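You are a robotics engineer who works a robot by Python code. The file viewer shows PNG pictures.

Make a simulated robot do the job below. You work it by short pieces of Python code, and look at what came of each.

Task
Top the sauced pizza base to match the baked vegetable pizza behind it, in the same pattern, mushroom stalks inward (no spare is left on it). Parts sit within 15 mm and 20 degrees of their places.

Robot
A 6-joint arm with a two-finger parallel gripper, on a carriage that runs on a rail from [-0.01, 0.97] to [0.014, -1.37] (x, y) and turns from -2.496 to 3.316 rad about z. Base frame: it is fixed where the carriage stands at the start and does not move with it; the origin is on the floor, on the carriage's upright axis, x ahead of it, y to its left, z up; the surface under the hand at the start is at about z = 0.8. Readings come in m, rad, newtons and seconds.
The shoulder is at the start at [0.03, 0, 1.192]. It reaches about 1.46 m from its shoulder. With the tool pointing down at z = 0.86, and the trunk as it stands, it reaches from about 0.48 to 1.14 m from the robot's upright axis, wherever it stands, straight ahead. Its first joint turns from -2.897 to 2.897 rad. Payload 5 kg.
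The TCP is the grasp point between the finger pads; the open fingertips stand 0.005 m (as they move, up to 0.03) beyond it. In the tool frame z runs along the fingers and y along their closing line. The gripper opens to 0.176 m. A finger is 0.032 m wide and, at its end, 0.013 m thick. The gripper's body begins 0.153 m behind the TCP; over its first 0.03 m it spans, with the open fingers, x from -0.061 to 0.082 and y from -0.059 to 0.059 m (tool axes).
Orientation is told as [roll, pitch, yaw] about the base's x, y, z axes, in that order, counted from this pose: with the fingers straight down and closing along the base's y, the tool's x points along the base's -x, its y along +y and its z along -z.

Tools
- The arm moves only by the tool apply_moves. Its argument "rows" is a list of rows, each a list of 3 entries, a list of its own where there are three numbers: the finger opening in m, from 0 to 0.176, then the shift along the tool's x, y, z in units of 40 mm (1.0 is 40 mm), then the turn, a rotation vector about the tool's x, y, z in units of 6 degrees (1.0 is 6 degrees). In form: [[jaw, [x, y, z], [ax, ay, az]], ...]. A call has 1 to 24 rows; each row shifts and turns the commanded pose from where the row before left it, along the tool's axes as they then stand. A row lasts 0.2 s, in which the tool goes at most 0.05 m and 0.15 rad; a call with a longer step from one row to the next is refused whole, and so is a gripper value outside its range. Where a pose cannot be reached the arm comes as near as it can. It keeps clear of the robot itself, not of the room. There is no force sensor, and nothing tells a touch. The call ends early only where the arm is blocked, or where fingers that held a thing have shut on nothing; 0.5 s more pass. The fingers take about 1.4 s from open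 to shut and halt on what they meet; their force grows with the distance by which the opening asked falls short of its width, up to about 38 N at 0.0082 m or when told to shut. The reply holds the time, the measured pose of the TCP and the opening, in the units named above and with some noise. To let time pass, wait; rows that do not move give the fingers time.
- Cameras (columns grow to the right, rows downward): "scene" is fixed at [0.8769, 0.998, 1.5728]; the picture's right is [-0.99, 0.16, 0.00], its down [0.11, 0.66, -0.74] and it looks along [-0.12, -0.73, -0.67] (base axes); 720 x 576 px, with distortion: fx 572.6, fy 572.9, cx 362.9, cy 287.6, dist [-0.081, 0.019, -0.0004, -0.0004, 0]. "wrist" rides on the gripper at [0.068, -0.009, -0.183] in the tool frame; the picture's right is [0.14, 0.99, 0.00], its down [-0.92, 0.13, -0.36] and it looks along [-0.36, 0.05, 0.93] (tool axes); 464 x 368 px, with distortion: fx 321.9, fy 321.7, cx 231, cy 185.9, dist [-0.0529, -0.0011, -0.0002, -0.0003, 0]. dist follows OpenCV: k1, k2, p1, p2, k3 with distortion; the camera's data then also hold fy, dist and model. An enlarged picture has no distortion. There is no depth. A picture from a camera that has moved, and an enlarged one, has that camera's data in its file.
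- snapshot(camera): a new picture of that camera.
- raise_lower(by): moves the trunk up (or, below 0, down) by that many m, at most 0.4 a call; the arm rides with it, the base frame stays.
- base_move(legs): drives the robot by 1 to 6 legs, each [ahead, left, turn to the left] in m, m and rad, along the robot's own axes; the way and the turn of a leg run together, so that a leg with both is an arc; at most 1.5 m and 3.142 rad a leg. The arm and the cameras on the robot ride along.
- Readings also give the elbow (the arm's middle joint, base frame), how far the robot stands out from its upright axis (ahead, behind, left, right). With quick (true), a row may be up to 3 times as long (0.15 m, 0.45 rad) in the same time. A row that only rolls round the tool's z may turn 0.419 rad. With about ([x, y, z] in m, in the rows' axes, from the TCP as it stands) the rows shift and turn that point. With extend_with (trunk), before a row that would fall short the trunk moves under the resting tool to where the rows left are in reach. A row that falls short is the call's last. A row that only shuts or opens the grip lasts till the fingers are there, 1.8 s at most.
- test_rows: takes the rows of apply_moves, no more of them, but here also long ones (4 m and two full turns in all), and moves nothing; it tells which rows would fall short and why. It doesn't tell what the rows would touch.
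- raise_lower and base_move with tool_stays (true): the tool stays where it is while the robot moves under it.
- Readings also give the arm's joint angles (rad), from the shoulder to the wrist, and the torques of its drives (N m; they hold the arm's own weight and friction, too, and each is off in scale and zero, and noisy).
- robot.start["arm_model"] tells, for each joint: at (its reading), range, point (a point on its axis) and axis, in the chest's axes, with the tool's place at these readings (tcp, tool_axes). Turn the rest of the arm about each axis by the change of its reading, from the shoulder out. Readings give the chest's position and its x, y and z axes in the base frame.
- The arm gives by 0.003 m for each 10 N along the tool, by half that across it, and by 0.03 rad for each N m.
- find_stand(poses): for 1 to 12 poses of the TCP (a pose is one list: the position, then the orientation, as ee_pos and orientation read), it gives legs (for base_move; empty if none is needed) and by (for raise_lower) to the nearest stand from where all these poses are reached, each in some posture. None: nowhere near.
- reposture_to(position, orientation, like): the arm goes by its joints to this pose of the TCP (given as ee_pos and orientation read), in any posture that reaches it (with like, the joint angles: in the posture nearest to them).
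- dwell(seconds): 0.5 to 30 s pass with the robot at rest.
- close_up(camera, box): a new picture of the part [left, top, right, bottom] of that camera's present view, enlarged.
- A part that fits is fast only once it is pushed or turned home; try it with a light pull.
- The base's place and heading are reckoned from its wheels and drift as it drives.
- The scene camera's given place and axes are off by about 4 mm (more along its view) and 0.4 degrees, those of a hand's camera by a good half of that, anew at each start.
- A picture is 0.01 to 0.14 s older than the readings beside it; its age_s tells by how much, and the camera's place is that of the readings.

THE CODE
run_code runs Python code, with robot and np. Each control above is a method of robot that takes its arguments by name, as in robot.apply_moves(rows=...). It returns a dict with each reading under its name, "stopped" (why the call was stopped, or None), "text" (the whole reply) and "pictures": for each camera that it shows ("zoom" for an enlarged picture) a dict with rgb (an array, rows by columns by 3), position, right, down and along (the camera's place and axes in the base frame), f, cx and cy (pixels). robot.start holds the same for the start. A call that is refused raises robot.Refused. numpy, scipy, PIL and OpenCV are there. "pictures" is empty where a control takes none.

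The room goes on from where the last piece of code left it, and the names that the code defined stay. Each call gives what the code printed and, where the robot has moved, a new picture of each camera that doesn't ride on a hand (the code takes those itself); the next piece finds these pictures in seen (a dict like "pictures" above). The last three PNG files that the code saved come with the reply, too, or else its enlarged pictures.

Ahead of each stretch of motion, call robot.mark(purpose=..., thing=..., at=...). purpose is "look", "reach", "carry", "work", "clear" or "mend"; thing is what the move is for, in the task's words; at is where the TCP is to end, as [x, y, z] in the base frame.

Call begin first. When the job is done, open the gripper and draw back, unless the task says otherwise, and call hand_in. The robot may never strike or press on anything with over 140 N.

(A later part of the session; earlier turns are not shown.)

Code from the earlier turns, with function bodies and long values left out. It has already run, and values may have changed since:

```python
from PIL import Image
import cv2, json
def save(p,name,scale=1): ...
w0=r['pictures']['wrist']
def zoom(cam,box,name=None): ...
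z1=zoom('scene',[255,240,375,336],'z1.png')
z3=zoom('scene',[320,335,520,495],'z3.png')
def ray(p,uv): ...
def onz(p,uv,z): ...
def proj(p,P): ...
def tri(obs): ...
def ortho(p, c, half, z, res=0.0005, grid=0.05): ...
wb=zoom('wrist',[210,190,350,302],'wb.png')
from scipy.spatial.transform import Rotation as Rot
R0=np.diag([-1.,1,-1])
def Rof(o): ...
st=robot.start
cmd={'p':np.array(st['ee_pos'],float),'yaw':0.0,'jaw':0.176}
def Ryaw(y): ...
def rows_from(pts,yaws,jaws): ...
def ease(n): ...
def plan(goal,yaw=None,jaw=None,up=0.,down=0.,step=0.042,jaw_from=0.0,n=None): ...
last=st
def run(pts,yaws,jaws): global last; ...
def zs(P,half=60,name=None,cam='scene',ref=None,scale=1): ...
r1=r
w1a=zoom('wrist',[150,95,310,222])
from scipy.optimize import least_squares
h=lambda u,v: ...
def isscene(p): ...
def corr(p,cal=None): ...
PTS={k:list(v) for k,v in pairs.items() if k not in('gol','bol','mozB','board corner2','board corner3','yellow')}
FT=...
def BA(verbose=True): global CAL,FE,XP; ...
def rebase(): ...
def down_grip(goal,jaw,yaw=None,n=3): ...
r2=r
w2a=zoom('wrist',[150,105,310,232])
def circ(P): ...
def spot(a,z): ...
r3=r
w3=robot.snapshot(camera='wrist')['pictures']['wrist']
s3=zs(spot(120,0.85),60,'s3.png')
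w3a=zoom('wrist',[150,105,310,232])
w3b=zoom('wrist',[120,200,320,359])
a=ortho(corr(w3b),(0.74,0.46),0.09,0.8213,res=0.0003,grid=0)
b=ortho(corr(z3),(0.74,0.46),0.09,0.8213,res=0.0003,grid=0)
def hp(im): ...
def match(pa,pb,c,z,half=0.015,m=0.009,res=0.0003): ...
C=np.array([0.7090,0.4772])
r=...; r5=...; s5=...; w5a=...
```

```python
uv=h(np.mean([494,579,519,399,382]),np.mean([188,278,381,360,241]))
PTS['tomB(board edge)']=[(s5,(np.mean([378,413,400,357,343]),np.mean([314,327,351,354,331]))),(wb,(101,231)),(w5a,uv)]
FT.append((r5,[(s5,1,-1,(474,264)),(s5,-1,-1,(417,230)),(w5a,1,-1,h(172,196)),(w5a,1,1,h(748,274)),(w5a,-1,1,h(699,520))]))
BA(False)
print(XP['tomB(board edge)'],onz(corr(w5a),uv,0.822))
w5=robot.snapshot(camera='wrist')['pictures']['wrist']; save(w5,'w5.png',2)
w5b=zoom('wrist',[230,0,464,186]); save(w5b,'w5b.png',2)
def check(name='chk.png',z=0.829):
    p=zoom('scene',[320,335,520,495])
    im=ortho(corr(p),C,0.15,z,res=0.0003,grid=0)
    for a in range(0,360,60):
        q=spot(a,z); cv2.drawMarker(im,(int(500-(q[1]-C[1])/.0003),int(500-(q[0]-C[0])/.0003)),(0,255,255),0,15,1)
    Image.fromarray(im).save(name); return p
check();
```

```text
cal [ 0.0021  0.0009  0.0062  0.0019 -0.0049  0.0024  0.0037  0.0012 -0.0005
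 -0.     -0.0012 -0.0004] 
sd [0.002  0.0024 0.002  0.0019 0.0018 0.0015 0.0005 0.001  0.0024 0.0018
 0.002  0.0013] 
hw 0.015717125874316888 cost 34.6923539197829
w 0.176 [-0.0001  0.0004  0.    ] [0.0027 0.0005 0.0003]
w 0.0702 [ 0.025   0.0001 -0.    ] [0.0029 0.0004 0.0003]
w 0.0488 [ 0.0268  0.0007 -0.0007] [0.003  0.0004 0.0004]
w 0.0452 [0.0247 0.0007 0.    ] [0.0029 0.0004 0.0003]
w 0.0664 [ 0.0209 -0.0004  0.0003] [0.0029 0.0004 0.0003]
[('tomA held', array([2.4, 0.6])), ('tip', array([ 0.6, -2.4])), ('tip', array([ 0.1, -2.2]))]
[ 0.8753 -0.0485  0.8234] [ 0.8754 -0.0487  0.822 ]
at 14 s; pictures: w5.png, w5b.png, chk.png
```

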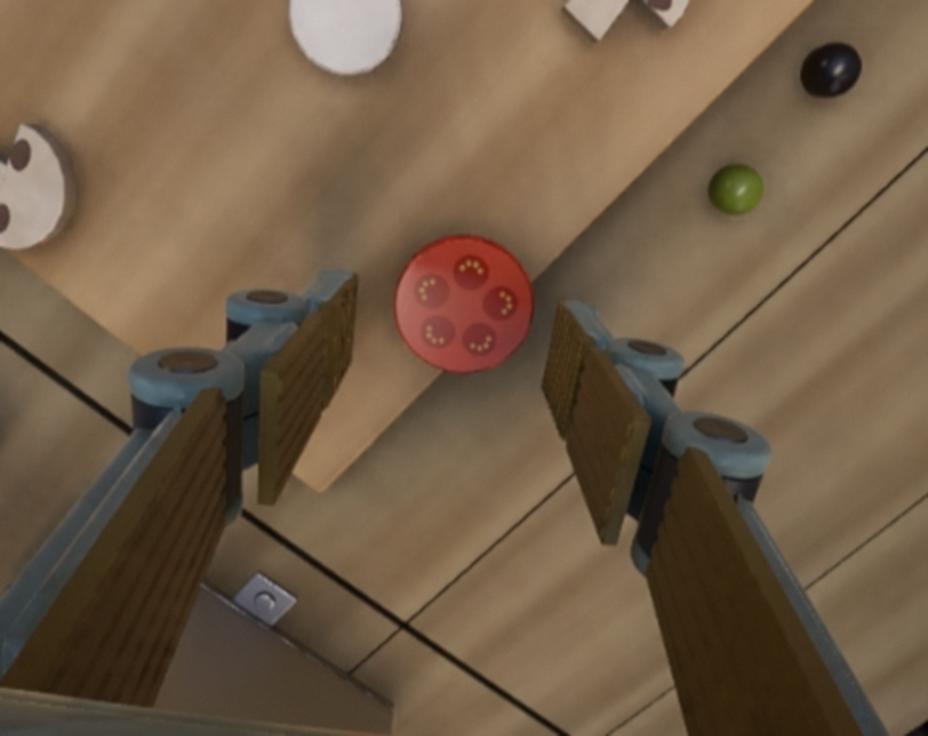

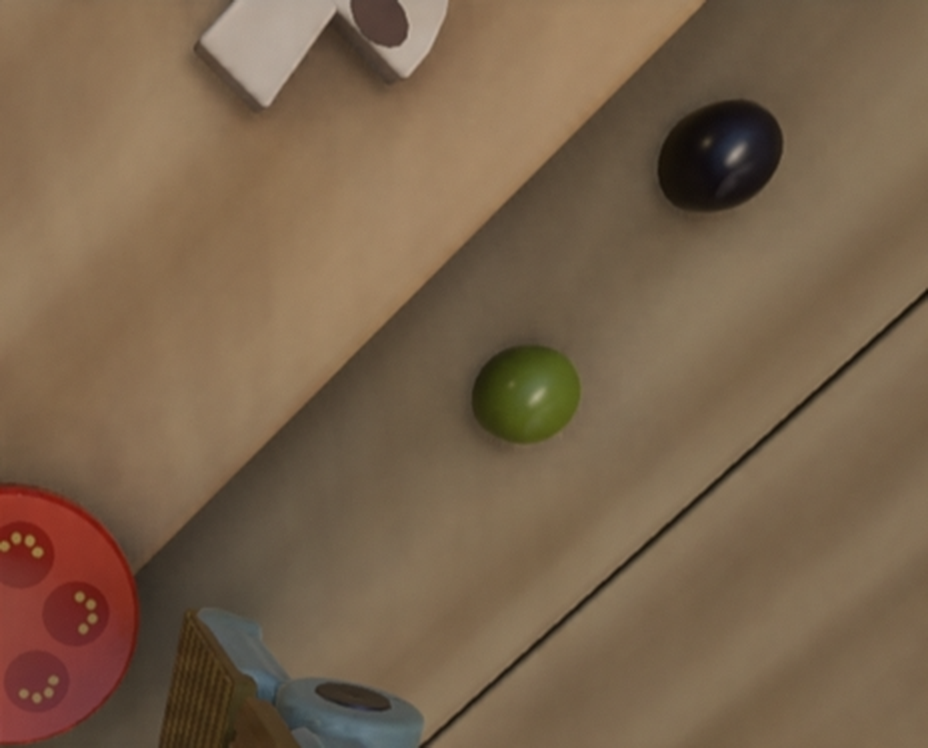

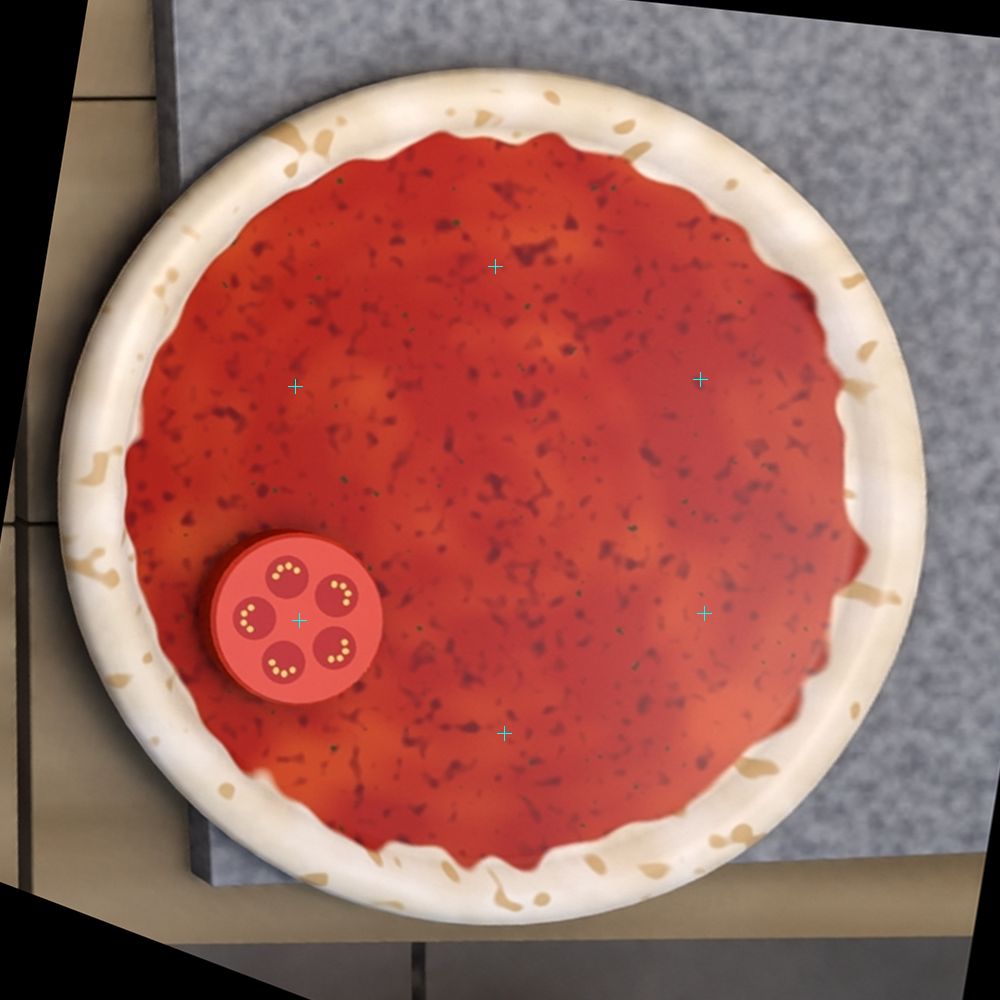

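```python
def BA(verbose=True,show=()):
    global CAL,XP,FE,VE
    keys=list(PTS); X0=np.array([tri(PTS[k])[0] for k in keys])
    vk=[]
    for ob in [[p for p,_ in PTS[k]] for k in keys]+[[o[0] for o in ob] for _,ob in FT]:
        for p in ob:
            if not isscene(p) and tuple(p['position']) not in vk: vk.append(tuple(p['position']))
    nv=len(vk);nf=len(FT)
    fv=[vk.index(tuple([o[0] for o in ob if not isscene(o[0])][0]['position'])) for _,ob in FT]
    def unpack(x): return x[:12],x[12:12+6*nv].reshape(-1,6),x[12+6*nv:12+6*nv+3*nf].reshape(-1,3),x[12+6*nv+3*nf],x[13+6*nv+3*nf:].reshape(-1,3)
    def cam(p,cal,V):
        q=corr(p,cal)
        if not isscene(p):
            v=V[vk.index(tuple(p['position']))]; q['position']=q['position']+v[:3]
            for a in('right','down','along'): q[a]=q[a]+np.cross(v[3:],q[a])
        return q
    def res(x,lab=None):
        cal,V,F,hw,X=unpack(x); out=[]; cache={}
        def cc(p):
            if id(p) not in cache: cache[id(p)]=cam(p,cal,V)
            return cache[id(p)]
        for k,Xi in zip(keys,X):
            for p,uv in PTS[k]:
                e=(proj(cc(p),Xi)-uv)/(1.0 if isscene(p) else 0.7); out+=list(e)
                if lab is not None: lab.append((k,e))
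        for (rd,ob),f,iv in zip(FT,F,fv):
            for p,sx,sy,uv in ob:
                Xi=np.array(rd['ee_pos'])+Rof(rd['orientation'])@np.array([sx*hw,sy*(rd['width']/2+f[1])+f[2],f[0]])
                Xi=Xi+V[iv,:3]+np.cross(V[iv,3:],Xi-np.array(vk[iv]))
                e=(proj(cc(p),Xi)-uv)/(2.0 if isscene(p) else 1.2); out+=list(e)
                if lab is not None: lab.append(('tip',e))
            out+=[f[1]/0.001,f[2]/0.0004]
        out+=list(cal/np.array([.004,.004,.006,.006,.006,.006,.0022,.0022,.003,.0035,.0035,.0035]))
        out+=list((V/np.array([.0012]*3+[.002]*3)).ravel())+[(hw-.0158)/.0004]
        return np.array(out)
    x0=np.r_[CAL,np.zeros(6*nv),np.tile([.02,0,0],nf),.016,X0.ravel()]
    s=least_squares(res,x0,x_scale=0.001,loss='soft_l1',f_scale=2,max_nfev=25)
    cal,V,F,hw,X=unpack(s.x); CAL=cal; XP=dict(zip(keys,X)); FE=F; VE=V[fv]
    print('cal',cal,'\nhw',hw,'cost',s.cost)
    for (rd,_),f,iv in zip(FT,F,fv): print('w',rd['width'],f,rd['ee_pos'],'view err',V[iv],'tip z %.4f'%(rd['ee_pos'][2]+V[iv,2]-f[0]))
    for k,Xi in zip(keys,X):
        if verbose or k in show: print(k,Xi)
    lab=[];res(s.x,lab);print([(k,e.round(1)) for k,e in lab if np.abs(e).max()>2])
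BA()
```

```text
cal [ 0.0001 -0.0002  0.0037  0.0003 -0.0031  0.0013  0.0028  0.0011 -0.
  0.0008  0.0029  0.0005] 
hw 0.01569390146336544 cost 34.71979408960837
w 0.176 [0.0007 0.0005 0.0001] [0.6191, -0.104, 1.1198] view err [ 0.0001  0.      0.0005 -0.0007 -0.0012 -0.0011] tip z 1.1196
w 0.0702 [ 0.0247 -0.0001  0.0001] [0.6247, -0.1509, 0.8857] view err [-0.0009  0.0012  0.      0.0015  0.0002  0.0001] tip z 0.8610
w 0.0488 [ 0.029   0.0009 -0.0009] [0.6251, -0.1466, 0.843] view err [ 0.0004 -0.0012  0.002  -0.0008 -0.0003 -0.0001] tip z 0.8161
w 0.0452 [0.0259 0.0006 0.0002] [0.6698, 0.5392, 0.8704] view err [-0.0003 -0.0002 -0.0001  0.0006  0.0007  0.0004] tip z 0.8444
w 0.0664 [ 0.0192 -0.0005  0.0001] [0.8736, -0.0521, 0.8673] view err [ 0.0008  0.0002 -0.0032  0.0004 -0.0005 -0.0001] tip z 0.8449
tomA(far corner) [ 0.6242 -0.1468  0.8229]
tomB(board edge) [ 0.8754 -0.0473  0.8231]
tomC(table) [0.6049 0.2255 0.81  ]
mozA [ 0.781  -0.0024  0.822 ]
mushA eye1 [0.85   0.0697 0.8241]
mushA eye2 [0.8251 0.0685 0.8241]
mushB eye1 [ 0.7308 -0.136   0.8242]
mushB eye2 [ 0.7253 -0.1117  0.8242]
board corner [0.611  0.1978 0.8121]
yellow [ 0.6621 -0.0204  0.8241]
seam [ 0.703  -0.192   0.8023]
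binc [ 0.775  -0.2246  0.8663]
mozB [0.8925 0.2388 0.81  ]
stonec [0.9003 0.2707 0.8146]
bm eye1 [1.038  0.3139 0.8305]
bm eye2 [1.0159 0.3264 0.8305]
tomA held [ 0.6242 -0.1479  0.8222]
sauce0 [0.71   0.4797 0.8196]
sauce2 [0.6999 0.4497 0.8196]
sauce3 [0.7501 0.4497 0.8197]
sauce4 [0.7801 0.4698 0.8198]
sauce5 [0.7301 0.3997 0.8195]
sauce6 [0.7701 0.4198 0.8197]
stonec2 [0.5875 0.5561 0.8141]
seed3 [0.6575 0.5449 0.8496]
seed3b [0.6691 0.5527 0.8497]
[('tip', array([-2.4, -0.1])), ('tip', array([ 0.1, -2.9])), ('tip', array([ 0.4, -2.3]))]
at 14 s; pictures: none, as the robot has not moved
```

```python
A0=np.c_[w0['right'],w0['down'],w0['along']]
Rtc=Rof(st['orientation']).T@A0; ptc=Rof(st['orientation']).T@(w0['position']-np.array(st['ee_pos']))
print(Rtc.T,ptc)
def tcp_of(p):
    R=np.c_[p['right'],p['down'],p['along']]@Rtc.T
    return p['position']-R@ptc, Rot.from_matrix(R@R0.T).as_euler('xyz')
for rd,p in((r1,w1a),(r2,w2a),(r3,w3a),(r3,w3b),(r5,w5a),(r5,w5b)):
    P,o=tcp_of(p); print(rd['ee_pos'],P,P-rd['ee_pos'],o-rd['orientation'])
```

```text
[[ 0.1381  0.9904  0.0008]
 [-0.9229  0.129  -0.3629]
 [-0.3595  0.0492  0.9318]] [ 0.0674 -0.0094 -0.1835]
[0.6247, -0.1509, 0.8857] [ 0.6253 -0.1516  0.8837] [ 0.0006 -0.0007 -0.002 ] [ 0.0017 -0.0009 -0.0005]
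[0.6251, -0.1466, 0.843] [ 0.6233 -0.1463  0.8435] [-0.0018  0.0003  0.0005] [ 0.0035 -0.0002 -0.0004]
[0.6698, 0.5392, 0.8704] [0.6698 0.5395 0.8711] [-0.      0.0003  0.0007] [ 0.0012  0.0036 -0.0014]
[0.6698, 0.5392, 0.8704] [0.6698 0.5395 0.8711] [-0.      0.0003  0.0007] [ 0.0012  0.0036 -0.0014]
[0.8736, -0.0521, 0.8673] [ 0.8748 -0.0535  0.8682] [ 0.0012 -0.0014  0.0009] [-0.0004 -0.0009  0.0008]
[0.8736, -0.0521, 0.8673] [ 0.8748 -0.0535  0.8682] [ 0.0012 -0.0014  0.0009] [-0.0004 -0.0009  0.0008]
at 14 s; pictures: none, as the robot has not moved
```

```python
prs=((st,w0),(r1,w1a),(r2,w2a),(r3,w3a),(r5,w5a))
Rtc=Rot.from_matrix([Rof(rd['orientation']).T@np.c_[p['right'],p['down'],p['along']] for rd,p in prs]).mean().as_matrix()
ptc=np.array([0.068,-0.009,-0.183])
def asrd(rd,p):
    P,o=tcp_of(p); return dict(ee_pos=P,orientation=o,width=rd['width'])
FT=[(asrd(rd,[o[0] for o in ob if not isscene(o[0])][0]),ob) for rd,ob in FT]
BA()
```

```text
cal [-0.0001  0.0003  0.0054  0.001  -0.0028  0.      0.0023  0.0019  0.0003
  0.002   0.0014 -0.0001] 
hw 0.01569453901273036 cost 16.968721446141377
w 0.176 [ 0.0011  0.0004 -0.    ] [ 0.6198 -0.1046  1.1203] view err [-0.0002 -0.0004  0.0002 -0.0007 -0.0003 -0.0011] tip z 1.1194
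w 0.0702 [ 0.0256  0.0003 -0.    ] [ 0.6252 -0.1525  0.8842] view err [-0.001   0.0006  0.0006  0.0009  0.0006  0.    ] tip z 0.8591
w 0.0488 [ 0.026   0.0004 -0.    ] [ 0.6232 -0.1472  0.8441] view err [ 0.0013 -0.0003  0.0002 -0.0002 -0.0007  0.    ] tip z 0.8183
w 0.0452 [ 0.0259  0.0005 -0.0001] [0.6696 0.5386 0.8716] view err [-0.0002  0.0001 -0.0002  0.0006  0.0005  0.0003] tip z 0.8455
w 0.0664 [0.0257 0.0003 0.0001] [ 0.8747 -0.0545  0.8687] view err [ 0.0002  0.0002 -0.0006  0.0002 -0.0002  0.0001] tip z 0.8424
tomA(far corner) [ 0.6239 -0.1488  0.8221]
tomB(board edge) [ 0.8753 -0.0491  0.8219]
tomC(table) [0.6045 0.2237 0.809 ]
mozA [ 0.7808 -0.0041  0.821 ]
mushA eye1 [0.8497 0.068  0.8228]
mushA eye2 [0.8248 0.0667 0.8229]
mushB eye1 [ 0.7307 -0.1378  0.8233]
mushB eye2 [ 0.7251 -0.1134  0.8233]
board corner [0.6107 0.196  0.8112]
yellow [ 0.6618 -0.0219  0.8235]
seam [ 0.703  -0.1943  0.8013]
binc [ 0.7741 -0.226   0.867 ]
mozB [0.8921 0.237  0.8084]
stonec [0.8999 0.2689 0.813 ]
bm eye1 [1.0377 0.3121 0.8285]
bm eye2 [1.0156 0.3246 0.8286]
tomA held [ 0.6245 -0.1473  0.8229]
sauce0 [0.7098 0.4791 0.8198]
sauce2 [0.6997 0.4491 0.8198]
sauce3 [0.7498 0.4492 0.8198]
sauce4 [0.7798 0.4692 0.8199]
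sauce5 [0.7298 0.3991 0.8196]
sauce6 [0.7698 0.4193 0.8198]
stonec2 [0.5875 0.5554 0.8147]
seed3 [0.6574 0.5442 0.8499]
seed3b [0.669  0.552  0.8501]
[]
at 14 s; pictures: none, as the robot has not moved
```

```python
def rebase():
    if cmd.get('based') is last: return
    p=robot.snapshot(camera='wrist')['pictures']['wrist']
    cmd['p']=0.3*cmd['p']+0.35*np.array(last['ee_pos'])+0.35*tcp_of(p)[0]; cmd['based']=last
    print('  est',cmd['p'])
C=np.array([0.7088,0.4768]); ZS=0.820; ZB=0.8135; ZT=0.8013; EXT=0.0258
cmd['p']=np.array([0.8745,-0.0537,0.8678]); cmd['based']=last
r=down_grip([0.8752,-0.0489,0.8415],0.0475)
rebase()
w6a=zoom('wrist',[150,105,310,232]); save(w6a,'w6a.png',2)
s6=zs([0.8755,-0.0486,0.84],60,'s6.png')
```

```text
rows 4 stopped None pos [0.8767, -0.0464, 0.8414] err [ 0.0015  0.0025 -0.0001] ori [ -0.0573   0.2292 -54.9467] w 0.0485 t 15.6
  est [ 0.8764 -0.0473  0.8421]
at 16 s; pictures: scene, w6a.png, s6.png
```

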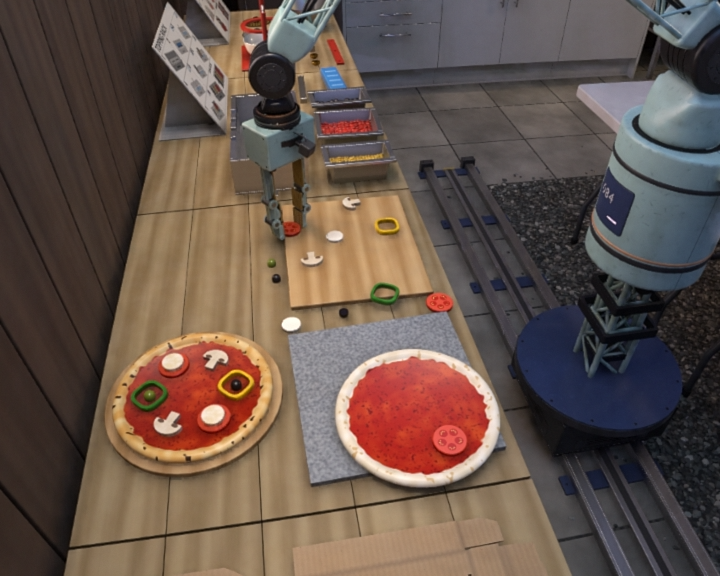

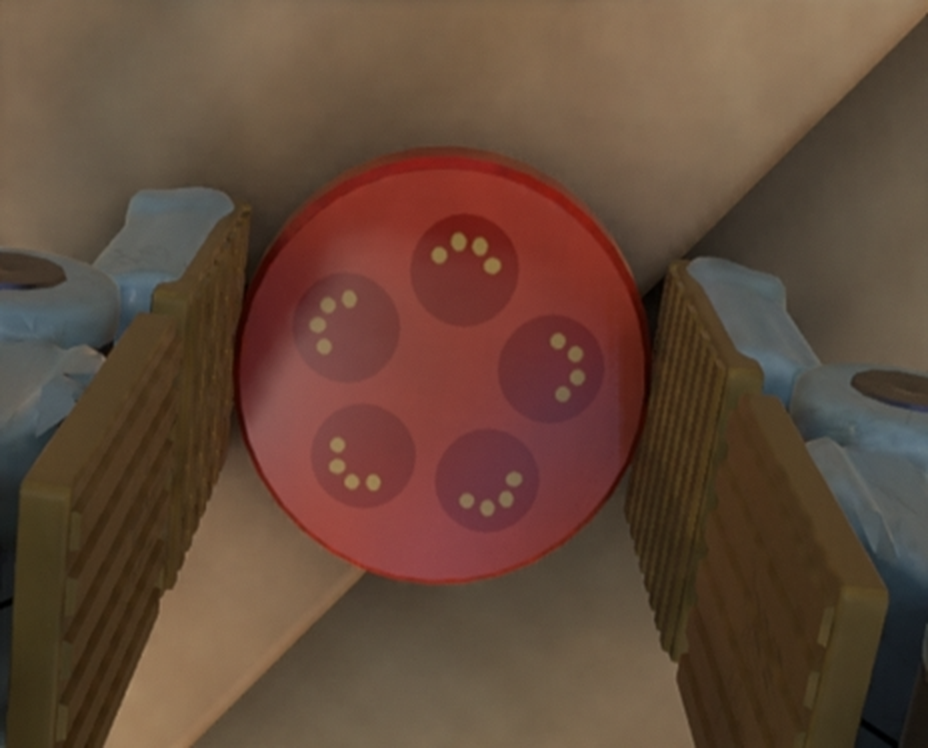

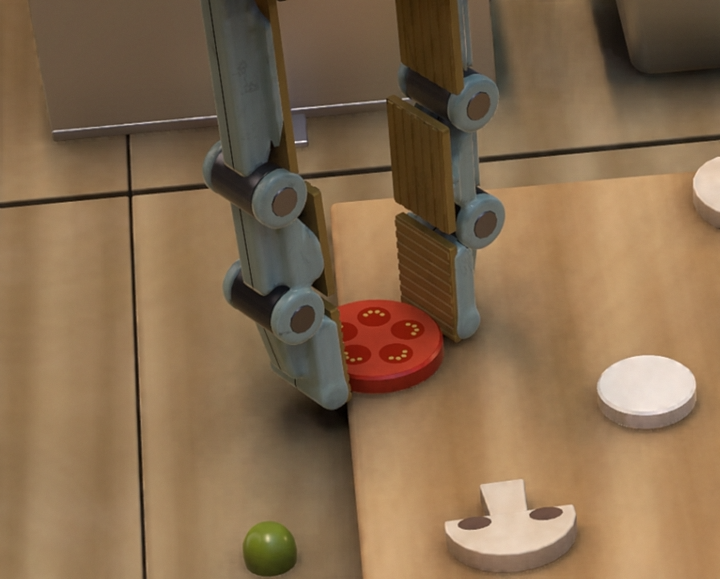

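```python
def jaw(w): return run([cmd['p'].copy()],[cmd['yaw']],[w])
g=spot(300,0.8488)
robot.mark(purpose='carry',thing='second tomato slice',at=g.tolist())
r=run(*plan(g,up=0.11,down=0.10,step=0.046)); rebase()
w7a=zoom('wrist',[150,105,310,232]); save(w7a,'w7a.png',2)
if r['stopped'] is None and np.linalg.norm((cmd['p']-g)[:2])<0.004 and cmd['p'][2]-g[2]<0.002:
    robot.mark(purpose='clear',thing='second tomato slice',at=g.tolist()); jaw(0.062)
s7=zs(spot(300,0.84),60,'s7.png')
```

```text
rows 17 stopped None pos [0.7436, 0.418, 0.8482] err [-0.0013  0.0012 -0.0006] ori [  0.0573   0.2292 -54.9467] w 0.0481 t 19.5
  est [0.7442 0.4171 0.8482]
rows 1 stopped None pos [0.7437, 0.4178, 0.8479] err [-0.0005  0.0007 -0.0003] ori [  0.0573   0.2292 -54.9467] w 0.0619 t 20.0
at 20 s; pictures: scene, w7a.png, s7.png
```

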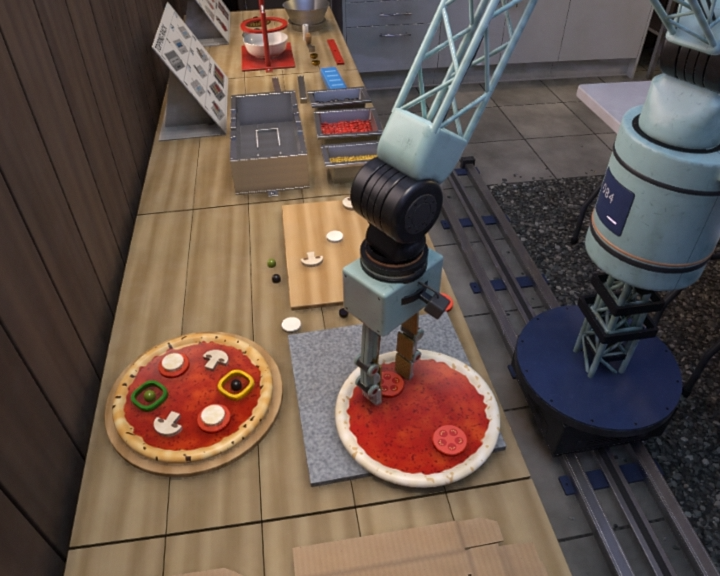

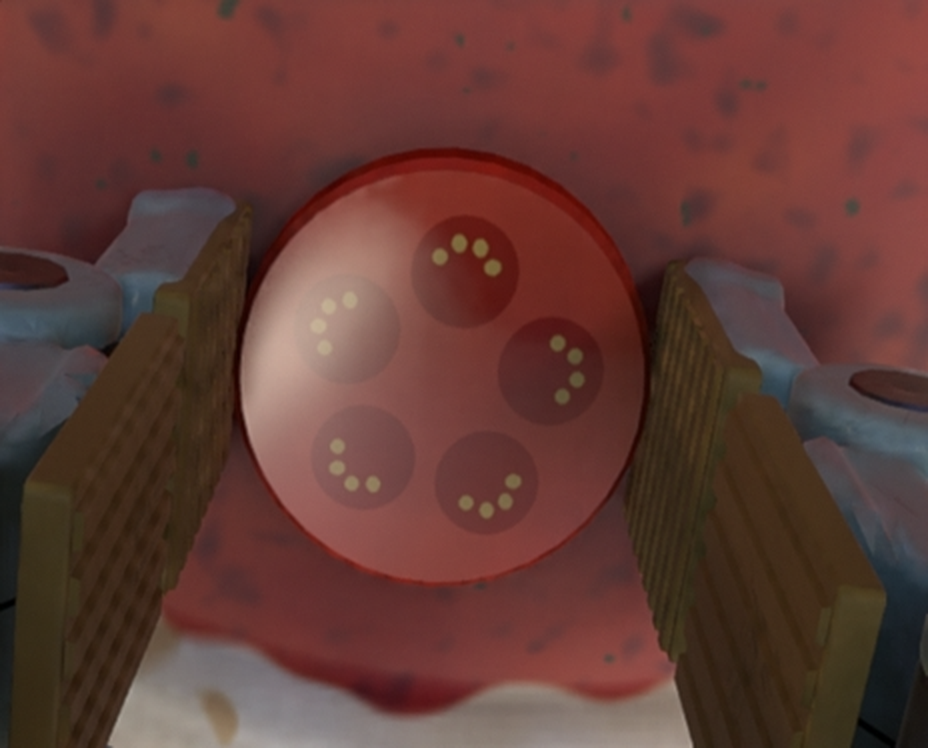

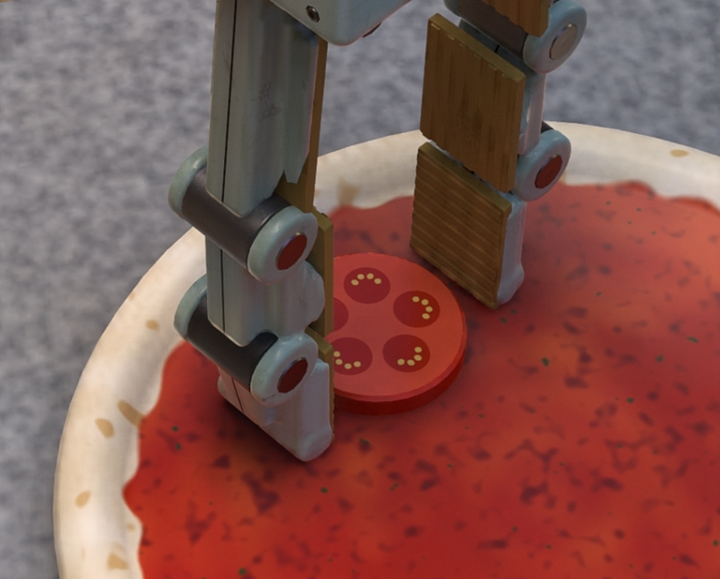

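```python
a=onz(corr(s5),[(597,388),(697,384)],0.820); print(np.linalg.norm(a[0]-a[1]),onz(corr(s5),(647,383.5),0.8215))
a=onz(corr(z1),[(159,513),(278,505)],0.807); print(np.linalg.norm(a[0]-a[1]))
g=np.array([0.7808,-0.0038,0.8418])
robot.mark(purpose='reach',thing='mozzarella slice',at=g.tolist())
rebase()
r=run(*plan(g,jaw=0.054,jaw_from=0.05,up=0.09,down=0.10,step=0.046)); rebase()
w8a=zoom('wrist',[150,105,310,232]); save(w8a,'w8a.png',2)
s8=zs(g,60,'s8.png'); ck=check()
```

```text
0.03655050646867076 [ 0.7807 -0.0044  0.8215]
0.03680175259920546
  est [0.7441 0.4171 0.8478]
rows 15 stopped None pos [0.7816, -0.0036, 0.841] err [ 0.0008  0.0002 -0.0008] ori [  0.1146   0.1146 -54.8894] w 0.0536 t 23.5
  est [ 0.7816 -0.0041  0.8423]
at 23 s; pictures: scene, w8a.png, s8.png, chk.png
```

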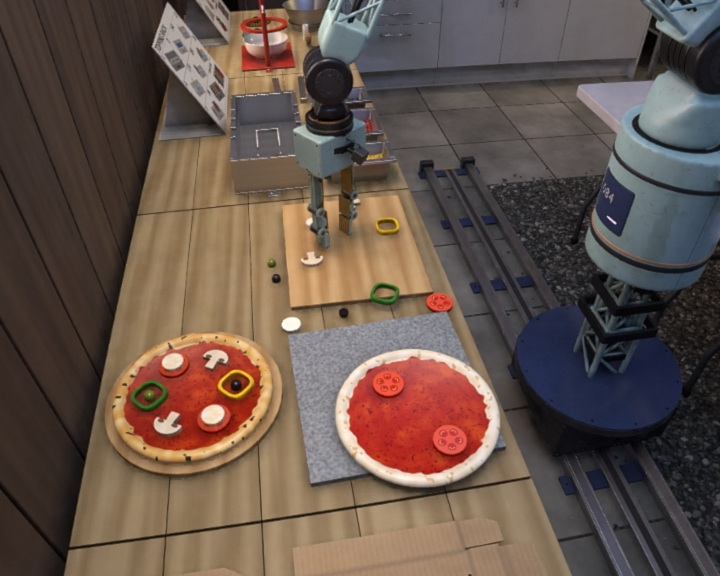

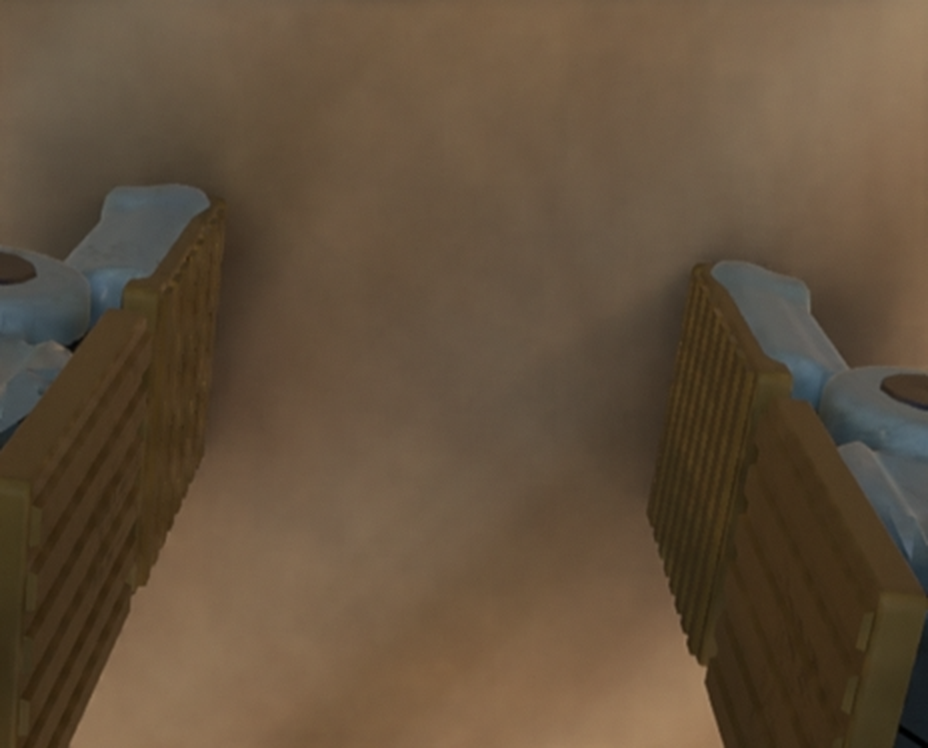

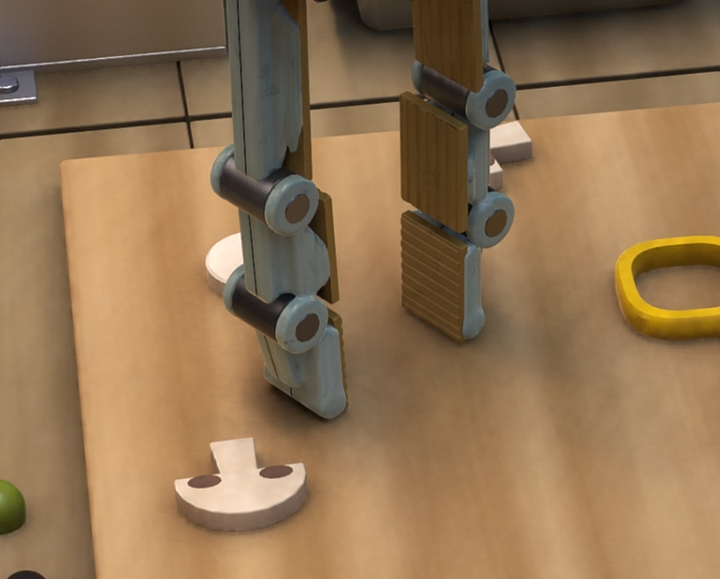

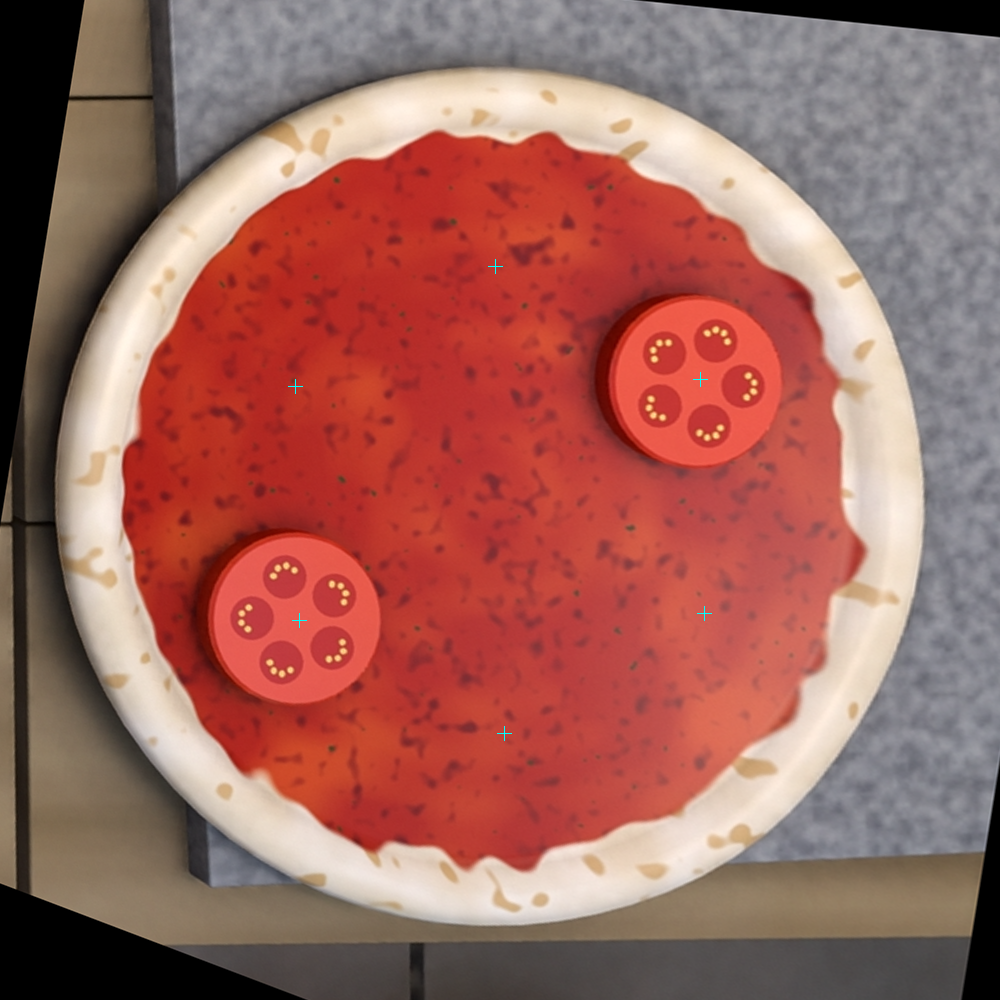

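```python
w8=robot.snapshot(camera='wrist')['pictures']['wrist']; save(w8,'w8.png',2)
w8b=zoom('wrist',[130,200,290,327]); save(w8b,'w8b.png',2)
t8=zoom('scene',[255,175,465,345],'t8.png')
print(last['text'])
```

```text
clock: 23.5
ee_pos: [0.7816, -0.0036, 0.841]
orientation: [0.002, 0.002, -0.958]
width: 0.0536
joint angles: [0.005, 0.853, 0.0, 1.869, 0.007, 0.421, 0.946]
joint torques: [-1.09, -86.61, -2.48, -14.93, -0.85, -0.07, -0.36]
elbow: [0.5489, -0.0021, 1.5872]
joints allow a turn about the tool's z of: [1.92, -3.84]
trunk travel left (down, up): [-0.159, 0.191]
robot x, y, heading: [0.0012, 0.0045, -0.004]
stands out: [0.853, 0.247, 1.202, 1.601]
chest position: [0.0007, 0.0009, 1.192]
chest axes: [[1.0, 0.0, 0.0], [0.0, 1.0, 0.0], [0.0, 0.0, 1.0]]
at 23 s; pictures: w8.png, w8b.png, t8.png
```

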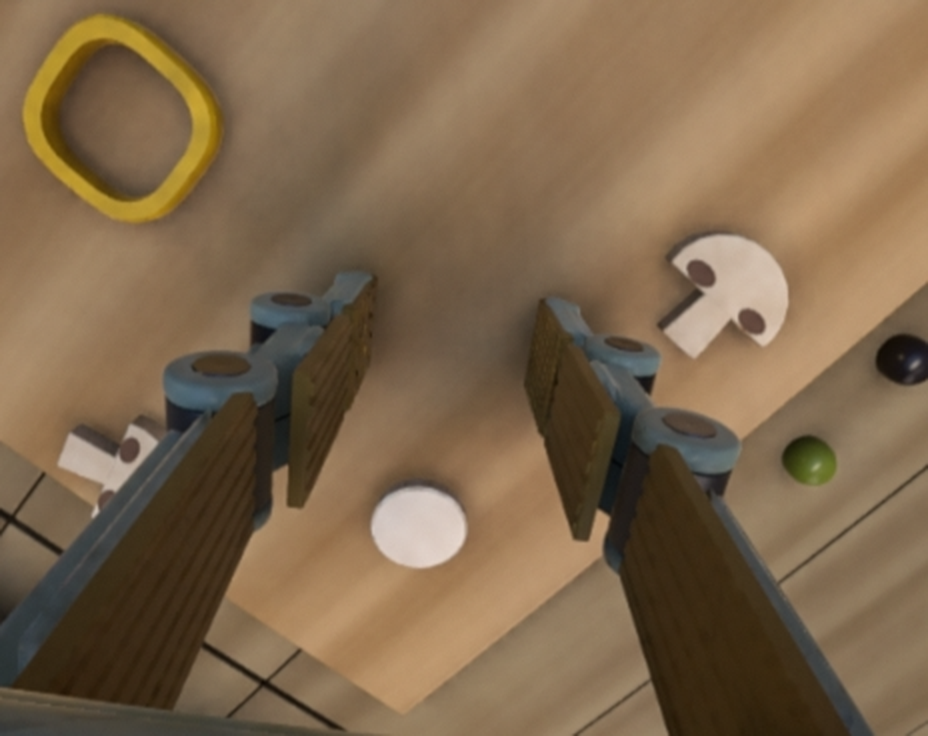

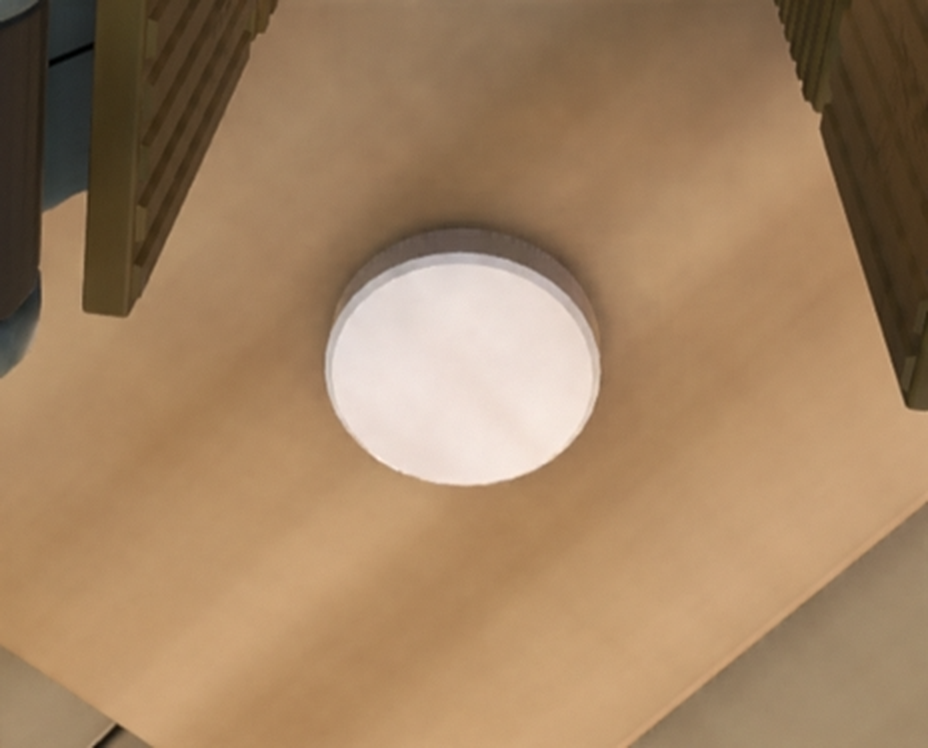

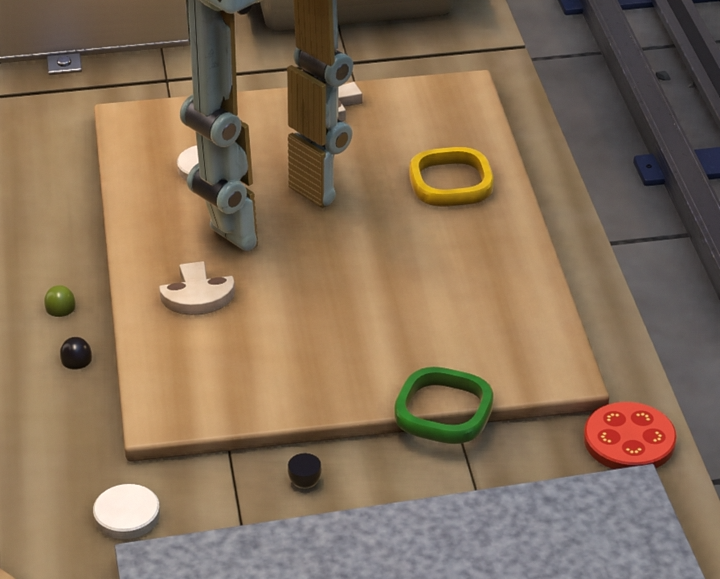

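```python
m=onz(corr(w8b),h(463,374.5),0.8212); print(m)
robot.mark(purpose='reach',thing='mozzarella slice',at=[m[0],m[1],0.8415])
r=run(*plan([m[0],m[1],0.862],up=0.04,down=0.02,step=0.035)); rebase()
w9a=zoom('wrist',[150,105,310,232]); save(w9a,'w9a.png',2)
def blob(p,z,c,pred,half=0.04,res=0.0002):
    im=ortho(corr(p),c,half,z,res,0).astype(int)
    M=pred(im[...,0],im[...,1],im[...,2]).astype(np.uint8)
    M=cv2.morphologyEx(M,cv2.MORPH_OPEN,np.ones((3,3),np.uint8))
    cs=max(cv2.findContours(M,cv2.RETR_EXTERNAL,cv2.CHAIN_APPROX_NONE)[0],key=cv2.contourArea)
    mm=cv2.moments(cs); j,i=mm['m10']/mm['m00'],mm['m01']/mm['m00']
    return np.array([c[0]+half-(i+.5)*res,c[1]+half-(j+.5)*res]),2*np.sqrt(mm['m00']/np.pi)*res
white=lambda r,g,b:(b>170)&(r>170)
print(blob(w9a,0.8212,m,white),tcp_of(w9a))
```

```text
[ 0.8253 -0.0702  0.8212]
rows 5 stopped None pos [0.8272, -0.0697, 0.8621] err [0.0019 0.0005 0.0001] ori [  0.1146   0.2865 -54.8894] w 0.0538 t 24.9
  est [ 0.8265 -0.07    0.8621]
(array([ 0.8126, -0.0596]), np.float64(0.00783065875098931)) (array([ 0.8269, -0.0701,  0.8622]), array([ 0.0024,  0.0052, -0.9587]))
at 25 s; pictures: scene, w9a.png
```

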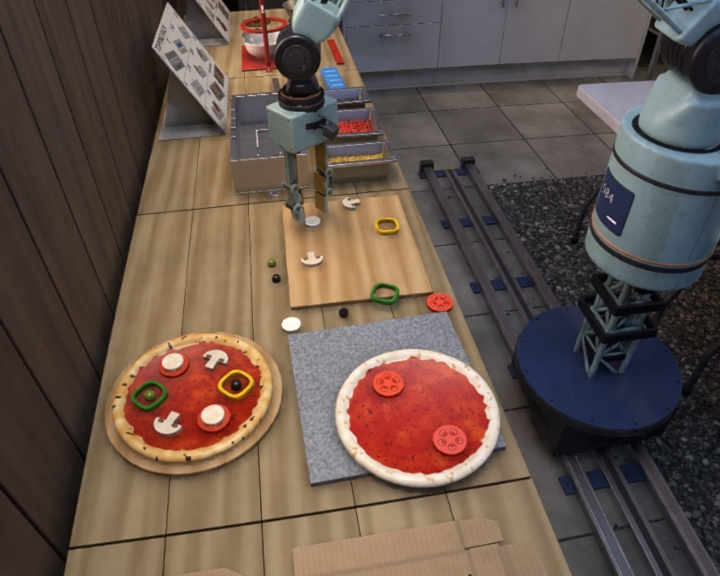

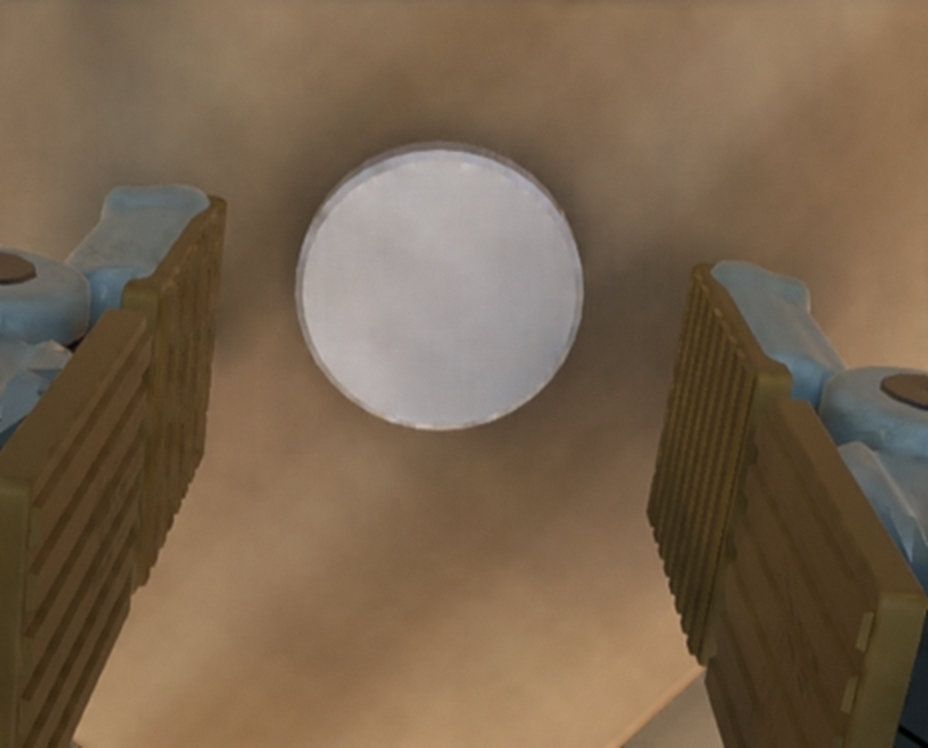

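```python
def target(p,uv,z):
    X=onz(corr(p),uv,z); d=X-tcp_of(p)[0]; print('seen',X,'rel',d); return (cmd['p']+d)[:2]
m=target(w9a,h(440,291),0.8212)
r=down_grip([m[0],m[1],0.8412],0.0325); rebase(); zpick=cmd['p'][2]
def wz(name='wz.png'):
    p=zoom('wrist',[150,105,310,232]); save(p,name,2); return p
w10=wz(); s10=zs(cmd['p'],60,'s.png')
```

```text
seen [ 0.8234 -0.0669  0.8212] rel [-0.0036  0.0031 -0.041 ]
rows 4 stopped None pos [0.8222, -0.0669, 0.8426] err [-0.0008 -0.0001  0.0014] ori [  0.0573   0.1146 -54.9467] w 0.0355 t 26.5
  est [ 0.8228 -0.0666  0.8421]
at 27 s; pictures: scene, wz.png, s.png
```

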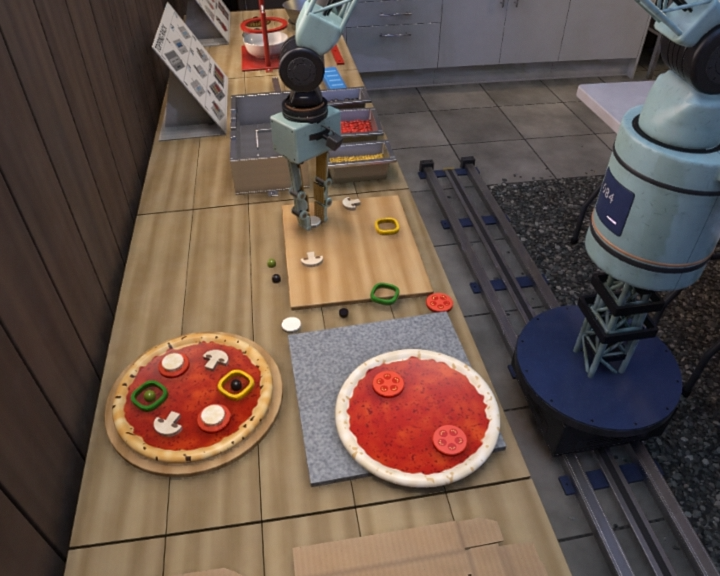

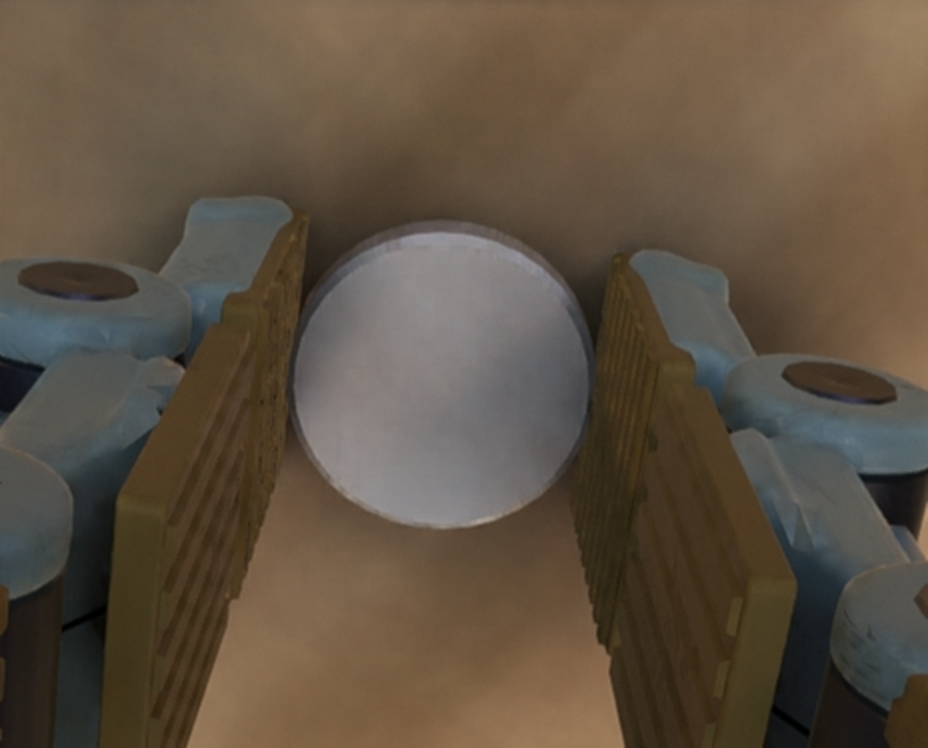

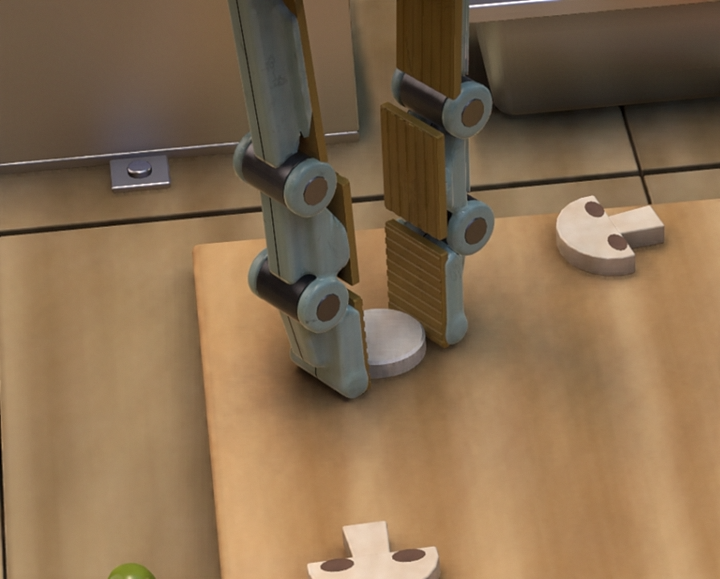

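```python
def go(goal,tail=0.012,**kw):
    rebase(); goal=np.array(goal,float)
    kw.setdefault('step',0.047)
    pts,yaws,jaws=plan(goal+[0,0,tail],**kw)
    pts=list(pts)+[goal+[0,0,tail*.4],goal]; yaws=list(yaws)+[yaws[-1]]*2; jaws=list(jaws)+[jaws[-1]]*2
    r=run(pts,yaws,jaws); rebase(); return r
g=spot(120,zpick+0.828-ZB+0.0005)+[0.0003,0.0006,0]
robot.mark(purpose='carry',thing='mozzarella slice',at=g.tolist())
r=go(g,up=0.11,down=0.07); print(g)
w11=wz(); s11=zs(cmd['p'],60,'s.png')
```

```text
rows 22 stopped None pos [0.6708, 0.5408, 0.8561] err [-0.0022  0.0034 -0.001 ] ori [  0.0573   0.1146 -54.9467] w 0.0355 t 31.3
  est [0.6716 0.5389 0.8568]
[0.673  0.5374 0.8571]
at 31 s; pictures: scene, wz.png, s.png
```

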